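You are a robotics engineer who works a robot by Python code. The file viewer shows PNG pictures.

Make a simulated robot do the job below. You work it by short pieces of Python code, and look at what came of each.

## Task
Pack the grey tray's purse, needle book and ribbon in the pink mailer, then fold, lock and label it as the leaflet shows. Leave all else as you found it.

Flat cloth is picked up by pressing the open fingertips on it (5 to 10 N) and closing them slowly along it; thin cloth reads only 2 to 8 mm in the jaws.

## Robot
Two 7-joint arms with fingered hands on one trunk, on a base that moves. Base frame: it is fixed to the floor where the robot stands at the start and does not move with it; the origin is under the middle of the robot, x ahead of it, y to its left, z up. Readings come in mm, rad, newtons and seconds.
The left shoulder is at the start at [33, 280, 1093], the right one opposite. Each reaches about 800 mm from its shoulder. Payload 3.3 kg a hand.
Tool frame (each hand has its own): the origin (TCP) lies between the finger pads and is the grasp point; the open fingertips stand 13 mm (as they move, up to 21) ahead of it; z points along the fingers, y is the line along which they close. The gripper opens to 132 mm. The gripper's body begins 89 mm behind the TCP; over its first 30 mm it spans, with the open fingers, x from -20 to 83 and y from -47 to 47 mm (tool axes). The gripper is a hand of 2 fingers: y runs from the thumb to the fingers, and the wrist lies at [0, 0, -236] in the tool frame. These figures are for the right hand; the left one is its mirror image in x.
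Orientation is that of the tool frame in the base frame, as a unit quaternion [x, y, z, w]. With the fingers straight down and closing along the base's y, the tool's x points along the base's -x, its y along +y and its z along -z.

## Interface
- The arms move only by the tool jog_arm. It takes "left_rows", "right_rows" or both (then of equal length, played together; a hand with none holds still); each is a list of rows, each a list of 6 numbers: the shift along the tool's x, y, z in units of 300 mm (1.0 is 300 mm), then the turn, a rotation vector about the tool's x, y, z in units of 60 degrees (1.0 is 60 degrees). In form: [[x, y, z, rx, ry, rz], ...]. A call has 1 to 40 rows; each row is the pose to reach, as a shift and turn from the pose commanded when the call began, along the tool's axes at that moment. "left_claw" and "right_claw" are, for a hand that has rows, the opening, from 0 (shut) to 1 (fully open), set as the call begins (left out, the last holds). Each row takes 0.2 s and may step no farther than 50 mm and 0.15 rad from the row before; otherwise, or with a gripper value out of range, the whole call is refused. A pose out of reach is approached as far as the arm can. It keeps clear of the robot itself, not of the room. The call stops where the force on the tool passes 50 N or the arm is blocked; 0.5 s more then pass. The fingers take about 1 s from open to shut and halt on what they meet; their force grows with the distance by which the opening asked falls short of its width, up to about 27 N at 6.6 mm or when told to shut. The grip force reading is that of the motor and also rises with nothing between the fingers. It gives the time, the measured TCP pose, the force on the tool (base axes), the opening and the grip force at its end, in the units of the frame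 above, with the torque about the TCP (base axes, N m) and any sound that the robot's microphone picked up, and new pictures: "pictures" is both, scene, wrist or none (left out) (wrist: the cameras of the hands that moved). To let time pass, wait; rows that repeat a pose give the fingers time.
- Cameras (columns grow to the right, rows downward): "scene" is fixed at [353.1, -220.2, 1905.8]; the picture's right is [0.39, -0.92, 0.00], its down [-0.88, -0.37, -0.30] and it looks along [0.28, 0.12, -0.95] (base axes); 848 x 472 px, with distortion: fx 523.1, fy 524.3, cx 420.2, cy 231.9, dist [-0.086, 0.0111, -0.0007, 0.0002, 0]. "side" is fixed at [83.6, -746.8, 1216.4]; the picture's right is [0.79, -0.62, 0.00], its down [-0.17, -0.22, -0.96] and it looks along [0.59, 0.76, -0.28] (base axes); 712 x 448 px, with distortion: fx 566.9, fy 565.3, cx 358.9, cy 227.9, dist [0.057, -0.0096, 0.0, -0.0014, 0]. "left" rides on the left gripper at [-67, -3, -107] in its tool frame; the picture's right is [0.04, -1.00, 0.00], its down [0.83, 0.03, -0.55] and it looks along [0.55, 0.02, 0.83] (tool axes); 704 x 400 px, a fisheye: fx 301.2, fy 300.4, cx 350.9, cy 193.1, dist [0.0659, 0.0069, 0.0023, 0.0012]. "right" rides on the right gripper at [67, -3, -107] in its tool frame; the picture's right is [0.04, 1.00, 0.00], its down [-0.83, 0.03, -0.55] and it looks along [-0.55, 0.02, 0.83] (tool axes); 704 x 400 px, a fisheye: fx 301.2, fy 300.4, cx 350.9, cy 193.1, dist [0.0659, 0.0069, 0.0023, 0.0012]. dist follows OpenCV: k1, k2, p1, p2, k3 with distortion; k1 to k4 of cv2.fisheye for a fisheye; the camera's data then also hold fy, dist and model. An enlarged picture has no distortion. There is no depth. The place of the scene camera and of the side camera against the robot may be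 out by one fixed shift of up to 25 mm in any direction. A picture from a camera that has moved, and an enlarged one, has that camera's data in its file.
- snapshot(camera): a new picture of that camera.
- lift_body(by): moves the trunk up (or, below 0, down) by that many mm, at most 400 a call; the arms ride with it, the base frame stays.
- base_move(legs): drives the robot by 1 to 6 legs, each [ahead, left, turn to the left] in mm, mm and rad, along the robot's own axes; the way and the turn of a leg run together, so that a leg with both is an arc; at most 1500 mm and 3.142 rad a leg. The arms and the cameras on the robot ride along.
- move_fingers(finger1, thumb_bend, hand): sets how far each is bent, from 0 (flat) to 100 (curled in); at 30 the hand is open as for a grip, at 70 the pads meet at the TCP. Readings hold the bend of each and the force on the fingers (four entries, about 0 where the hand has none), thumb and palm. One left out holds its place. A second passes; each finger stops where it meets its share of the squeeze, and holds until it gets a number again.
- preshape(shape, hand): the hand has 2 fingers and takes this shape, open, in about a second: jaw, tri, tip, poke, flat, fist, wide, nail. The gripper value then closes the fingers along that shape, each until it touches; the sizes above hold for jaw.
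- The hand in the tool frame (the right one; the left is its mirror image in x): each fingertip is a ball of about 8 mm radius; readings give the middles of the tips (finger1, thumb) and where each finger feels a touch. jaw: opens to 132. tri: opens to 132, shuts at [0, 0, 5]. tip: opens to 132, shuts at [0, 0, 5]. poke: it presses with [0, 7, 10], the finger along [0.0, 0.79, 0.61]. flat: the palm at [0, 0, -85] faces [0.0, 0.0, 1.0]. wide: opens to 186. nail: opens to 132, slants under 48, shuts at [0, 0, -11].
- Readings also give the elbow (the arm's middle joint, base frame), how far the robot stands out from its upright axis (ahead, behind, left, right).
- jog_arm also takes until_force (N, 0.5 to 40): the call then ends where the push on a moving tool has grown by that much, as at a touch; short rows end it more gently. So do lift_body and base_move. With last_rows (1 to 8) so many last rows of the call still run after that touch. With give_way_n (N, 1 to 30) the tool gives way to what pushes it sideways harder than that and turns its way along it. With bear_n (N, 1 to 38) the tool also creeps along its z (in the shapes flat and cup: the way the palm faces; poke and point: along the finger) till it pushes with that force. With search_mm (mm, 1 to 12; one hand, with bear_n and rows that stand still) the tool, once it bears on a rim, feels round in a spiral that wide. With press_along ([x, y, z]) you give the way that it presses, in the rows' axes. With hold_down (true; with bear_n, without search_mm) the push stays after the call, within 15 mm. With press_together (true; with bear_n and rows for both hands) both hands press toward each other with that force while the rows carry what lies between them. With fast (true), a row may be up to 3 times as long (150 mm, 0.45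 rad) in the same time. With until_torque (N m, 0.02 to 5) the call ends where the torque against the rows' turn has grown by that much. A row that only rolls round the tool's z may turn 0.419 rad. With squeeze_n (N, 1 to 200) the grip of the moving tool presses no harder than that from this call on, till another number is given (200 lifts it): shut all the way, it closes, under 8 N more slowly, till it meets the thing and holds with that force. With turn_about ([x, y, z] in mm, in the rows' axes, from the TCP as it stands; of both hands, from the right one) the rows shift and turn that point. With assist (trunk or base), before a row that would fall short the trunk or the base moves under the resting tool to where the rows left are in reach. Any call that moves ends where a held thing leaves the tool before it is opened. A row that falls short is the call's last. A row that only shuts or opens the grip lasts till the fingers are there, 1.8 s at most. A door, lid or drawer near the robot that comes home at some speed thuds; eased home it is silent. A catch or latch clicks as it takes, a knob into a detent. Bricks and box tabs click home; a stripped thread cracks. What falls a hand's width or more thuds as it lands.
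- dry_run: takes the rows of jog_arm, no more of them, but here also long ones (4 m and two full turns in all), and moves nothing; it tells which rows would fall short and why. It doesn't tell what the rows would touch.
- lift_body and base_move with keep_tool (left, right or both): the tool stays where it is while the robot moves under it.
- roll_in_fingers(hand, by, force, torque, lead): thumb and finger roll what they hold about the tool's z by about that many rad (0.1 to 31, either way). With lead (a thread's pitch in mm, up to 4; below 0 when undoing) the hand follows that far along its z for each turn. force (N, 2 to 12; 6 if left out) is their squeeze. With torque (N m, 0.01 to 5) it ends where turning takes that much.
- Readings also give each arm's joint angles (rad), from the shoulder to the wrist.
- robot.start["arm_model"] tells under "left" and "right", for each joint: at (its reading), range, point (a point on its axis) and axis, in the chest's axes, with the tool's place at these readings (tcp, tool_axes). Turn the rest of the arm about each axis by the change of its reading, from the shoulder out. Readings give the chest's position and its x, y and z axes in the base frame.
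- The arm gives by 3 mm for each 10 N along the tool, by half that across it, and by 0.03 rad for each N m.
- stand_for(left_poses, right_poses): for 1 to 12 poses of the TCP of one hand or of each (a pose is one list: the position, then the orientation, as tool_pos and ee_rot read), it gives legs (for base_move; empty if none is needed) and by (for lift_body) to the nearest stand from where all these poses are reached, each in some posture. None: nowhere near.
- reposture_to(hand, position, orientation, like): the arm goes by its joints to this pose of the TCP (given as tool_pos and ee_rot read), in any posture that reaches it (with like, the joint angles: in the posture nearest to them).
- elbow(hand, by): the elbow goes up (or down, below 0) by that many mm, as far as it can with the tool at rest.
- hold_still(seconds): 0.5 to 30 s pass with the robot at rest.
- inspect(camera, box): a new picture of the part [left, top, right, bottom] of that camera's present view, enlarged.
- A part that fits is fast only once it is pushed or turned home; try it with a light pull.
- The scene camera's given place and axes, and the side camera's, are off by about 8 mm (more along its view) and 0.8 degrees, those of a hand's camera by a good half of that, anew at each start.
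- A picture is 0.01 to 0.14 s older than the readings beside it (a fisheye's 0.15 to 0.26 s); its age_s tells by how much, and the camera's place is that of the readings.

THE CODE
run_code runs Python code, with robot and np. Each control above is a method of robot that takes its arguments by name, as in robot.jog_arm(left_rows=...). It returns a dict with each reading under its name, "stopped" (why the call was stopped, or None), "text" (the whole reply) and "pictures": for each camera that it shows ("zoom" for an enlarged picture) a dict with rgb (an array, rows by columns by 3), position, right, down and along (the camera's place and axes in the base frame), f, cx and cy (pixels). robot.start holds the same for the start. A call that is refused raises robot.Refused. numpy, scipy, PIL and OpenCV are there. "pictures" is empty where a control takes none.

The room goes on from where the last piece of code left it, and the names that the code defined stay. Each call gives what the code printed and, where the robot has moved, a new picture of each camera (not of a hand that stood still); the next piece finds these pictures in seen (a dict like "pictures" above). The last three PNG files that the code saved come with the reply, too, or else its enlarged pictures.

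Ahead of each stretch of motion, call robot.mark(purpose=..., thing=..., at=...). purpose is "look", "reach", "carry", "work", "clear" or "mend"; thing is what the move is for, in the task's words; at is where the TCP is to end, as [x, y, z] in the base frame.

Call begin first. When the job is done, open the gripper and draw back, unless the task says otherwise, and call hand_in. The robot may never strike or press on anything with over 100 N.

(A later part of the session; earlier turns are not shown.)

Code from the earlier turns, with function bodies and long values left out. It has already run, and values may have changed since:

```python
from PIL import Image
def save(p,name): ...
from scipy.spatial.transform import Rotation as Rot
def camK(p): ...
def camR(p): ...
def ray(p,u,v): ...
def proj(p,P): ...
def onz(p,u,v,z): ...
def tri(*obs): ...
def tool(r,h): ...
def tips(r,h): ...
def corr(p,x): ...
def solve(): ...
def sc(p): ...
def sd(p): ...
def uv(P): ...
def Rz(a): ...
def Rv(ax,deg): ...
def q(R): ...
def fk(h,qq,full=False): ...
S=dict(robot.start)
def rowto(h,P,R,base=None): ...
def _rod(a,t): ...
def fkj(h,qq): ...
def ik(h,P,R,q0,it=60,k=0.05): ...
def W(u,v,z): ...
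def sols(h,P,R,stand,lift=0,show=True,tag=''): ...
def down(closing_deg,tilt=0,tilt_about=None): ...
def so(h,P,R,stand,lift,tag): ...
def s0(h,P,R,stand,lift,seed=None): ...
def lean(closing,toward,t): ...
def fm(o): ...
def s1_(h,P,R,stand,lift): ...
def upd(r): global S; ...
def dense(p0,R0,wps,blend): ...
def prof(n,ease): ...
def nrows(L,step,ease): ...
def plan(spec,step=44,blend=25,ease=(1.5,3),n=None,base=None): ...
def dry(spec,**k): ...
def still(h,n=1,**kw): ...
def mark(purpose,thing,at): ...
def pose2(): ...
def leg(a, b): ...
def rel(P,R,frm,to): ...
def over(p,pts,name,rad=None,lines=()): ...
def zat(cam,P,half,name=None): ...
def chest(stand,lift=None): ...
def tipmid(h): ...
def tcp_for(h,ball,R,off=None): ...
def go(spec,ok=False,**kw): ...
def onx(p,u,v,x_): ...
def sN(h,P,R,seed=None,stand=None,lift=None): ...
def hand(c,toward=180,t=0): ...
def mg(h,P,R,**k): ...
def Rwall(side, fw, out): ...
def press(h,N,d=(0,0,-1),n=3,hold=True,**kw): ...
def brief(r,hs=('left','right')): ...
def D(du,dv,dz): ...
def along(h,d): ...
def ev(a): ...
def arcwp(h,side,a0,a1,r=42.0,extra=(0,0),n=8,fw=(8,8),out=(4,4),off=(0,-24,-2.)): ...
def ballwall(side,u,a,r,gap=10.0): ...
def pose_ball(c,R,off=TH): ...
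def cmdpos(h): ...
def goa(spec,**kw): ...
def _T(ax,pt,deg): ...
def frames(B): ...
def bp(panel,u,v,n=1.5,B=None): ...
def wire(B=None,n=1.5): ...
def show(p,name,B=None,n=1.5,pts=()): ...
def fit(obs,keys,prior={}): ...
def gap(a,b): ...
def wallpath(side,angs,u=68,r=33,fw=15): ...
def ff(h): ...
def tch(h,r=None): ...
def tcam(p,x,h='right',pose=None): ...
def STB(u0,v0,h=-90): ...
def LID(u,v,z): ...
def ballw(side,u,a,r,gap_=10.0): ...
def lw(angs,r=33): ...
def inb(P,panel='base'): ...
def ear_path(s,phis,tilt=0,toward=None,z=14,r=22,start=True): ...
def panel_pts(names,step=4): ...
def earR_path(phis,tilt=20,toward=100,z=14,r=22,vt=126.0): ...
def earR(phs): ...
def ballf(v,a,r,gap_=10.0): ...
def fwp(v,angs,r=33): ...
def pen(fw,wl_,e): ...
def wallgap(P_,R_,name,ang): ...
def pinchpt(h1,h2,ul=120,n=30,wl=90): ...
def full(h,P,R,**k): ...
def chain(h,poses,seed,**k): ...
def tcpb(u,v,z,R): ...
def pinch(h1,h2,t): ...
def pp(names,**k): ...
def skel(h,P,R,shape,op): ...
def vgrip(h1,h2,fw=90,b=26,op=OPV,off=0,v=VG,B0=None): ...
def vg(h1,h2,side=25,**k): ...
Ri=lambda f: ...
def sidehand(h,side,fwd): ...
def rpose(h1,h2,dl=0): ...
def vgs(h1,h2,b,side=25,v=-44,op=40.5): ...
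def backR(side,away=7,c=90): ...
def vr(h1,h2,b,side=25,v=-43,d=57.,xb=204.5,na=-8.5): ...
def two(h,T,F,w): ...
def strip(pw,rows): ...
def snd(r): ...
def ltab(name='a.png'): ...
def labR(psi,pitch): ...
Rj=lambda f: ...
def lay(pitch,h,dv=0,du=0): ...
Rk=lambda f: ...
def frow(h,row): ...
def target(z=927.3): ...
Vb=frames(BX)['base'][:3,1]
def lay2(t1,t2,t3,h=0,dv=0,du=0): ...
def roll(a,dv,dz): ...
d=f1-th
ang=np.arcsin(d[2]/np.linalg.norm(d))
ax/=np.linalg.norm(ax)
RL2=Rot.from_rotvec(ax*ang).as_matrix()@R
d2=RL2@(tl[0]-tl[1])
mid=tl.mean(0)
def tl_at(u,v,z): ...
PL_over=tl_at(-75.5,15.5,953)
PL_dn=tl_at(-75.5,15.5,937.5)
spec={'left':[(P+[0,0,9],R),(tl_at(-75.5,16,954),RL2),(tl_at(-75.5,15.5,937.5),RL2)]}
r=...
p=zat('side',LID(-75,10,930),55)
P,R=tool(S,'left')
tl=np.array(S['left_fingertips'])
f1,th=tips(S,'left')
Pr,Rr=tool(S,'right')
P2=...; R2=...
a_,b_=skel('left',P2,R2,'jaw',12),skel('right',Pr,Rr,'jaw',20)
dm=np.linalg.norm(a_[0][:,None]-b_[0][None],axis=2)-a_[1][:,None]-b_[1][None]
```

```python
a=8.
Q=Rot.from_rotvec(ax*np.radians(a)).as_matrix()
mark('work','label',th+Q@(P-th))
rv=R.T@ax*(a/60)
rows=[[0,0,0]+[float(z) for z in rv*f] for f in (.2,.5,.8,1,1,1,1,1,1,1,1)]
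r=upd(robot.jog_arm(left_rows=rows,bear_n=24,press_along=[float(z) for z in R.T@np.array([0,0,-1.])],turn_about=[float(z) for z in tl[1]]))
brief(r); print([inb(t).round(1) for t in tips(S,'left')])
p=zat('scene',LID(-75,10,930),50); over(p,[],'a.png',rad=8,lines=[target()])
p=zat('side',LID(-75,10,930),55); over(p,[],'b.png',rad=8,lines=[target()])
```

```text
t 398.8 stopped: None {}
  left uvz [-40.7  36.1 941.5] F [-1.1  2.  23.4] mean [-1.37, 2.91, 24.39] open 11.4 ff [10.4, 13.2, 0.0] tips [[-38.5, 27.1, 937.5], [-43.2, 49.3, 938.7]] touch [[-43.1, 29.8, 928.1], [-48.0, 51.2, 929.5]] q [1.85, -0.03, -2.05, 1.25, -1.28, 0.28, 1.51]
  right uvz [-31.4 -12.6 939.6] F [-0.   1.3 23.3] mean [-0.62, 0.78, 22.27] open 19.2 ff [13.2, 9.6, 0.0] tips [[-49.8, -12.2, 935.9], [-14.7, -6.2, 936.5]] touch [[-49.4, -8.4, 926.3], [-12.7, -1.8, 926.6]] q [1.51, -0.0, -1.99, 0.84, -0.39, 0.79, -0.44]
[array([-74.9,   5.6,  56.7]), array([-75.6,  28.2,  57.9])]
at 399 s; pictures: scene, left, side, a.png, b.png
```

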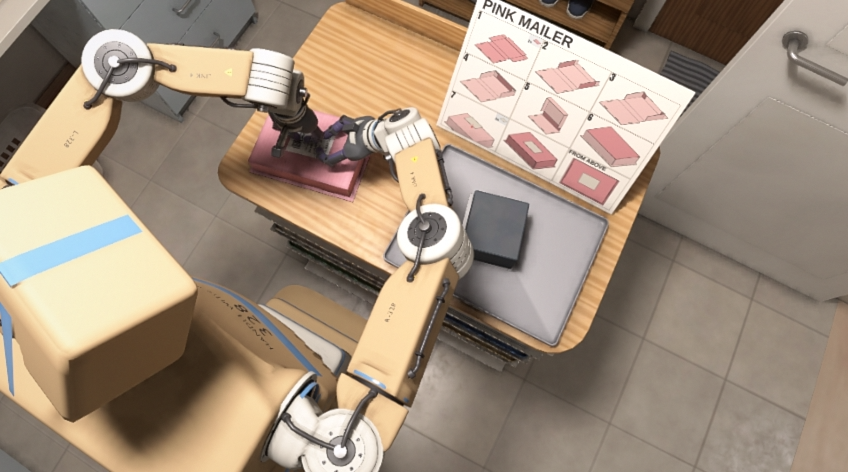

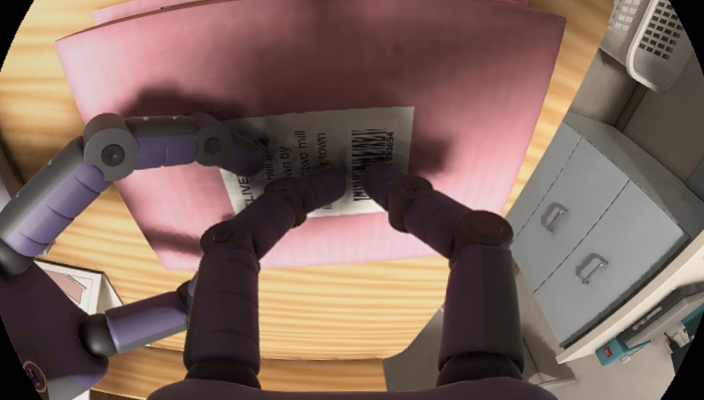

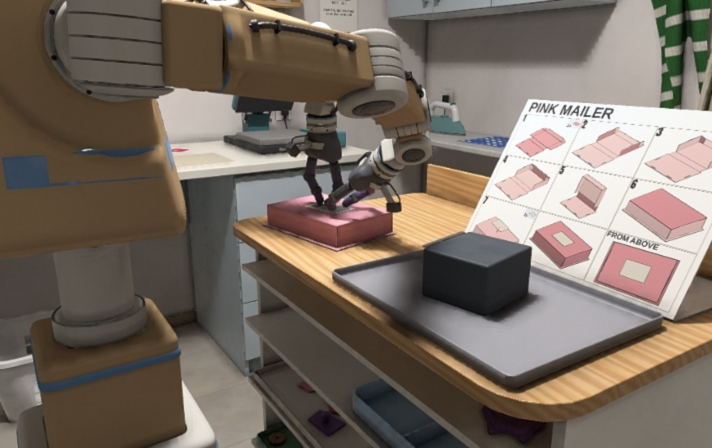

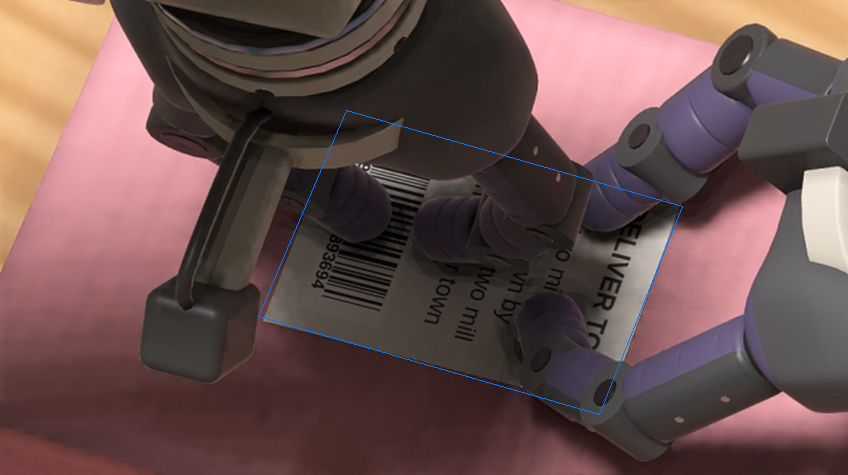

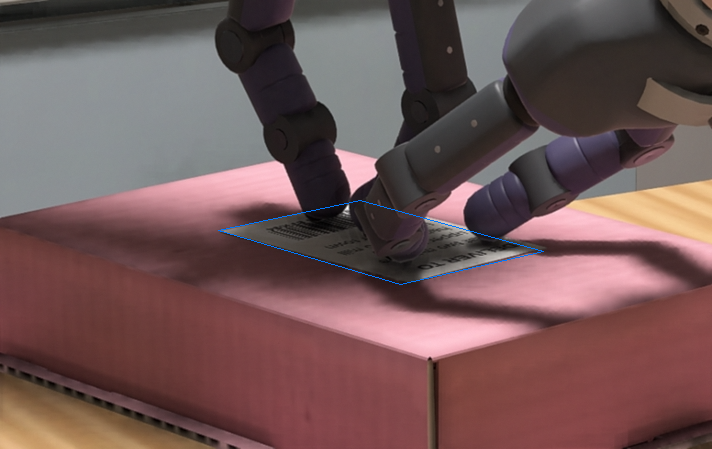

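```python
PL,RL_=tool(S,'left'); Pr,Rr=tool(S,'right')
tL=PL+np.array([0,0,55.])+Vb*45; tR=Pr+np.array([0,0,55.])-Vb*45
print(mg('left',tL,RL2),mg('right',tR,Rr))
mark('clear','label',tL)
r=goa({'left':[(PL+[0,0,18],RL_),(tL,RL2)],'right':[(Pr+[0,0,18],Rr),(tR,Rr)]},step=22,blend=10,ok=True)
print(snd(r))
p=zat('scene',LID(-75,0,930),50); over(p,[],'a.png',rad=8,lines=[target()])
p=zat('side',LID(-75,0,930),45); save(p,'b.png')
p=zat('side',LID(-75,0,910),85); save(p,'c.png')
```

```text
0.40(1.6) 0.55(-0.4)
t 401.3 stopped: None {}
  left uvz [-50.   80.3 995.5] F [-0.1 -1.   0.8]  open 12.1 ff [0.0, 0.0, 0.0] tips [[-46.0, 65.8, 991.8], [-52.5, 94.0, 990.2]]  q [2.0, 0.31, -1.96, 1.62, -1.23, 0.27, 1.56]
  right uvz [-24.4 -57.4 997. ] F [0.8 0.2 0. ]  open 20.5 ff [0.0, 0.0, 0.0] tips [[-42.8, -57.1, 993.5], [-6.2, -50.6, 993.5]]  q [1.66, 0.17, -1.94, 1.06, -0.48, 0.79, -0.42]
[]
at 401 s; pictures: scene, right, left, side, a.png, b.png, c.png
```

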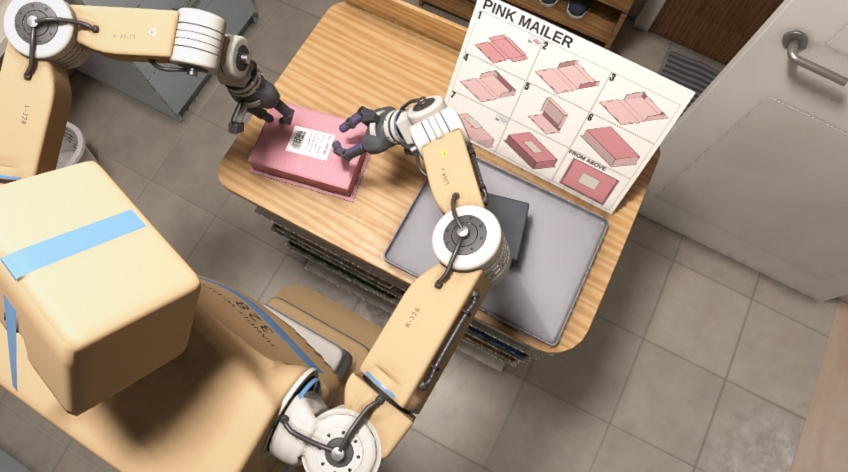

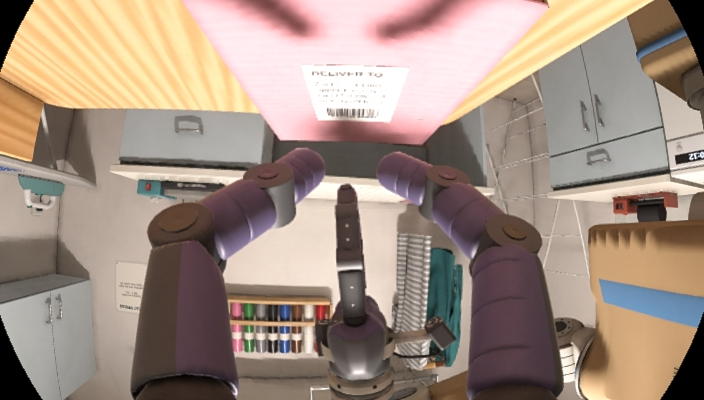

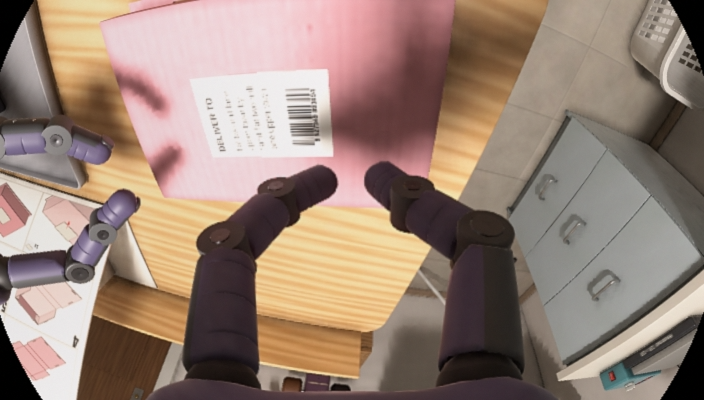

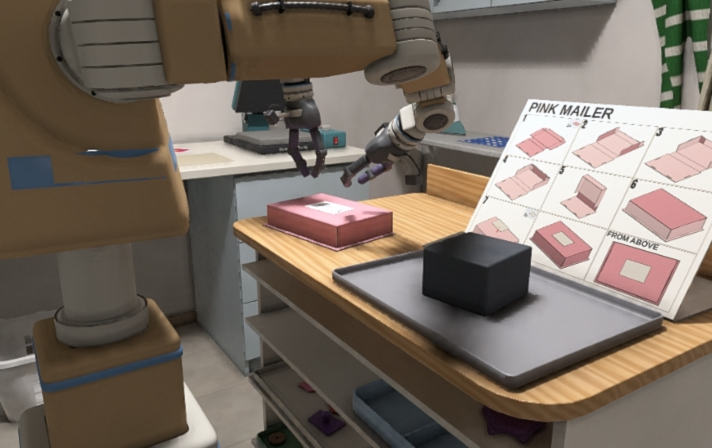

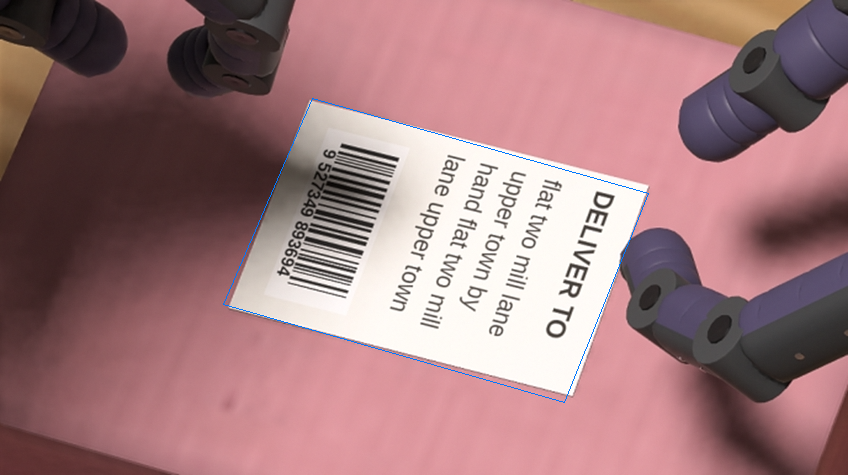

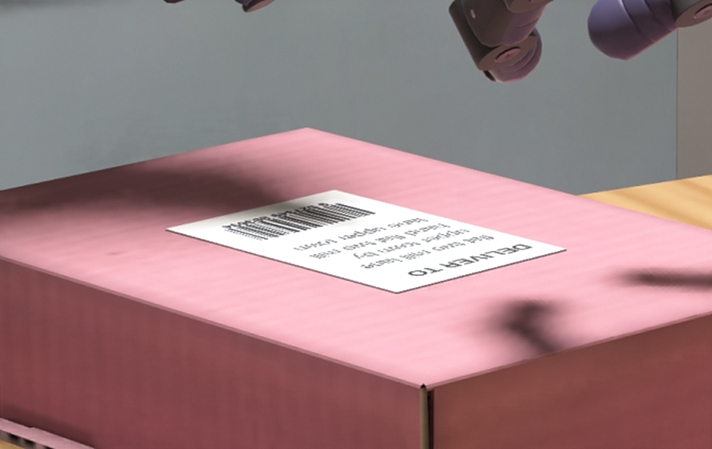

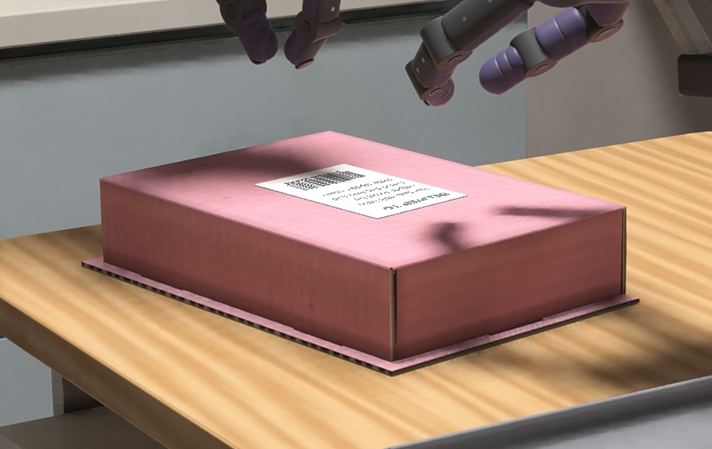

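```python
p=robot.inspect(camera='scene',box=[490,110,660,215])['pictures']['zoom']; save(p,'a.png')
p=robot.inspect(camera='side',box=[460,190,712,330])['pictures']['zoom']; save(p,'b.png')
p=robot.inspect(camera='scene',box=[220,95,400,205])['pictures']['zoom']; save(p,'c.png')
```

```text
at 401 s; pictures: a.png, b.png, c.png
```

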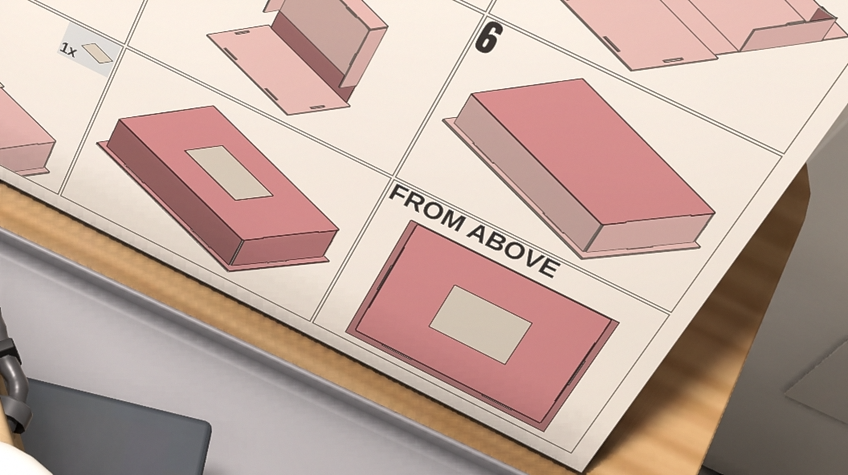

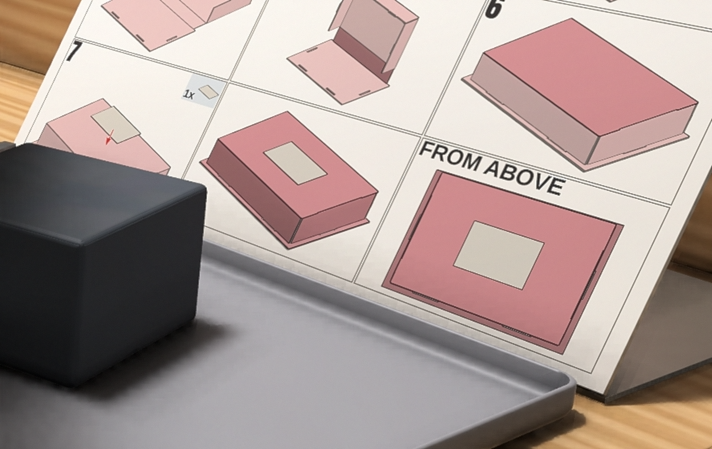

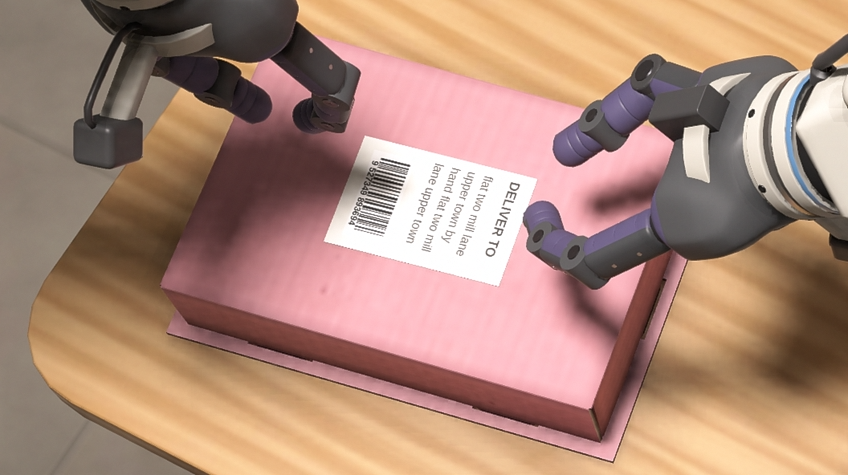

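```python
PL,RL_=tool(S,'left'); Pr,Rr=tool(S,'right')
tL=W(-150,170,1075); tR=W(-140,-170,1085)
print(uv(tL),uv(tR),mg('left',tL,RL_),mg('right',tR,Rr))
spec={'left':[(tL,RL_)],'right':[(tR,Rr)]}
r=dry(spec,step=36)
print(gap(skel('left',PL,RL_,'jaw',60),skel('right',Pr,Rr,'jaw',60)),gap(skel('left',tL,RL_,'jaw',132),skel('right',tR,Rr,'jaw',132)))
```

```text
[-150.  170. 1075.] [-140. -170. 1085.] 0.31(1.7) 0.63(-0.3)
8 rows: ['every row is in reach', 'left fingertips at the last pose, as now bent (base frame): [[628.0, 321.0, 1071.0], [623.0, 349.0, 1069.0]]']
(85.5, 3, 21) (241.3, 0, 21)
at 401 s; pictures: scene, side
```

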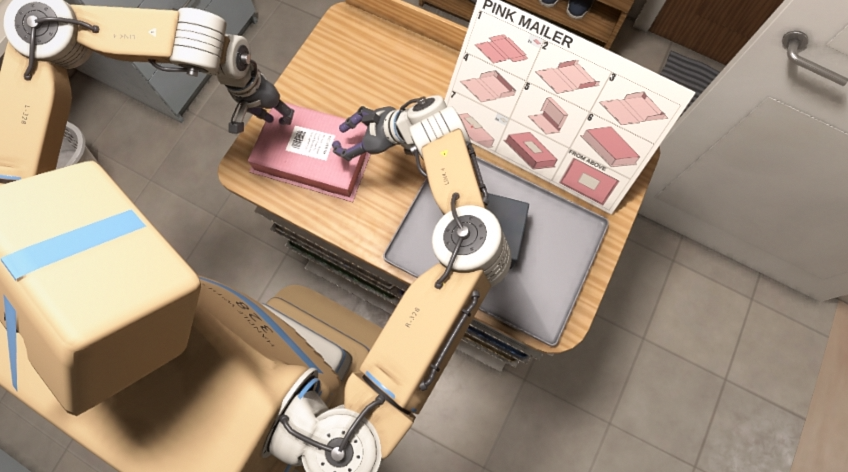

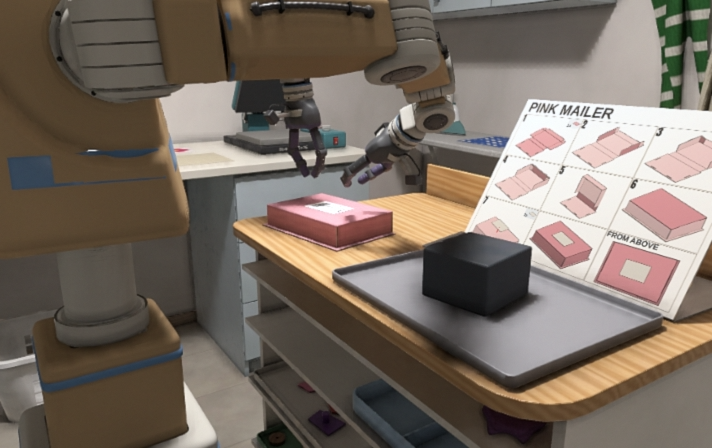

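```python
mark('clear','pink mailer',tL)
r=go(spec,step=36,ok=True,left_claw=1.0,right_claw=1.0)
print(snd(r))
p=robot.inspect(camera='scene',box=[220,95,400,205])['pictures']['zoom']; save(p,'a.png')
p=zat('side',LID(-75,0,910),85); save(p,'b.png')
a=robot.start['pictures']['scene']['rgb']; b=robot.snapshot(camera='scene')['pictures']['scene']['rgb']
Image.fromarray(np.vstack([a,b]).astype('uint8')).save('c.png')
```

```text
t 404.0 stopped: None {}
  left uvz [-149.   169.9 1074.9] F [-0.2 -0.4 -0.4]  open 131.1 ff [0.0, 0.0, 0.1] tips [[-131.3, 97.6, 1074.0], [-165.7, 242.3, 1065.7]]  q [2.4, 0.7, -2.0, 2.18, -1.27, 0.44, 1.7]
  right uvz [-138.8 -169.4 1083.6] F [-0.8 -0.4 -0.7]  open 131.9 ff [0.0, 0.0, 0.0] tips [[-212.4, -179.1, 1081.2], [-65.6, -151.7, 1080.3]]  q [1.89, 0.77, -1.81, 1.9, -0.62, 0.62, -0.29]
[]
at 404 s; pictures: scene, right, left, side, a.png, b.png, c.png
```

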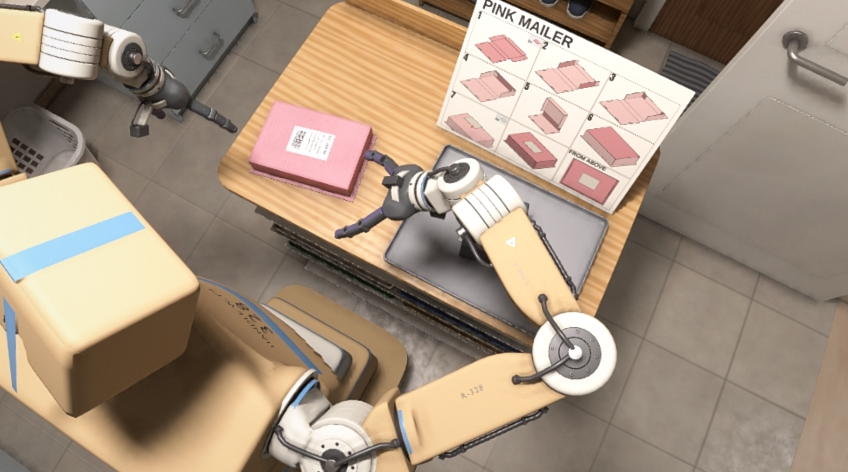

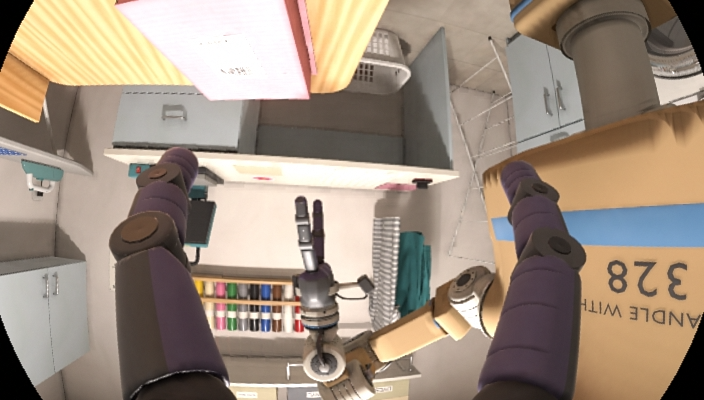

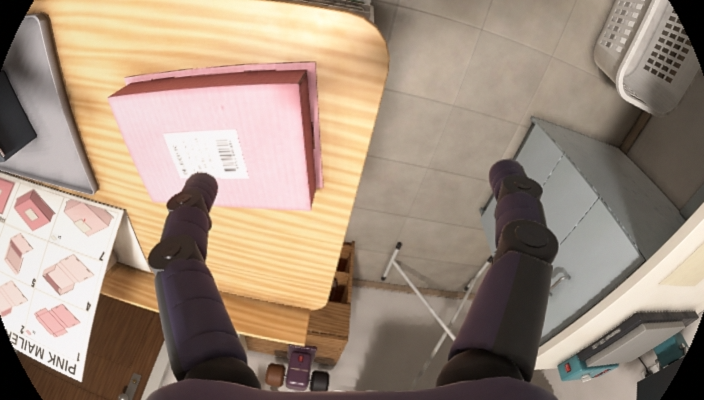

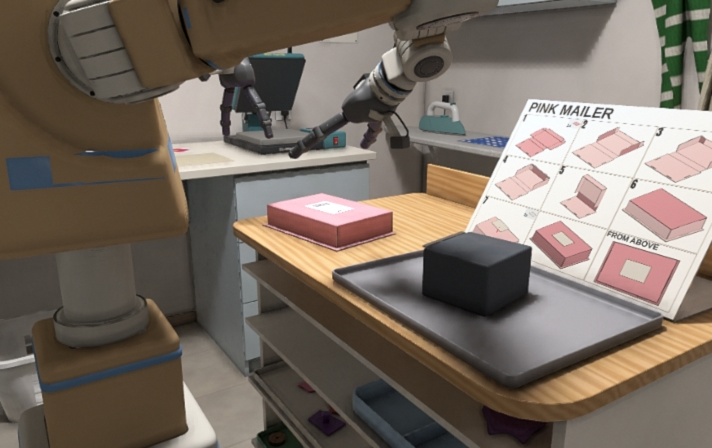

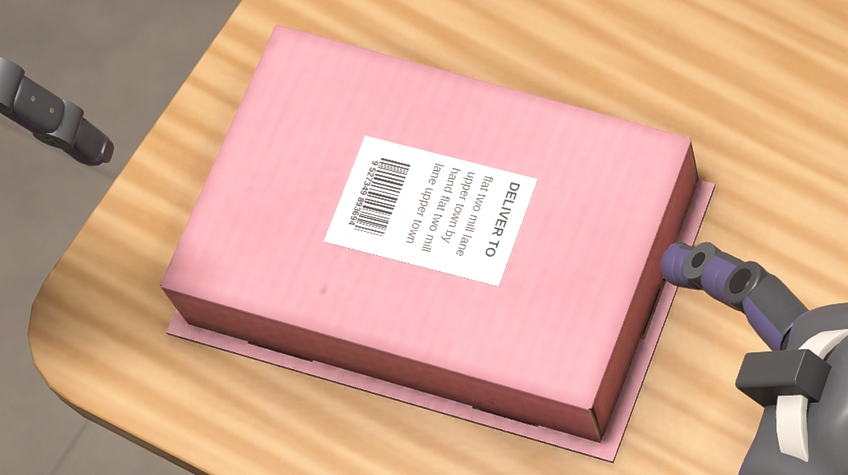

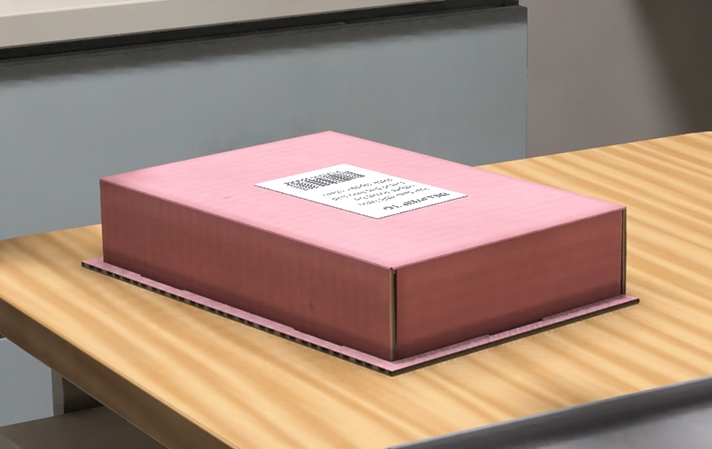

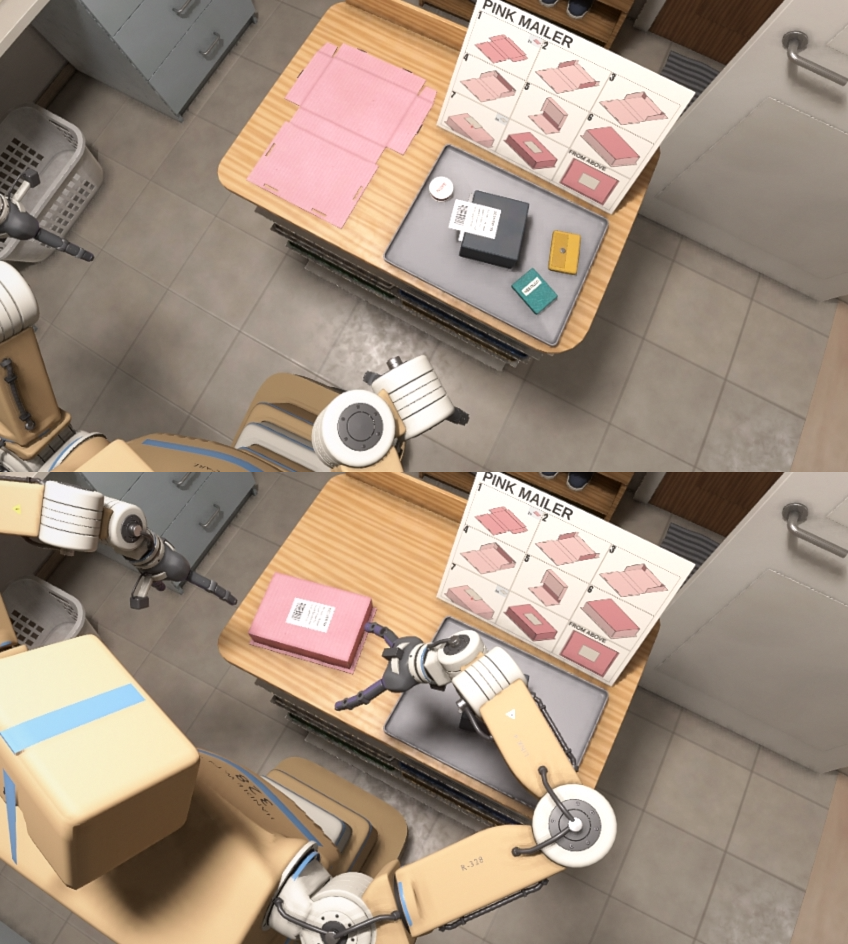

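Request:
hand_in()

```text
Handed in.
```

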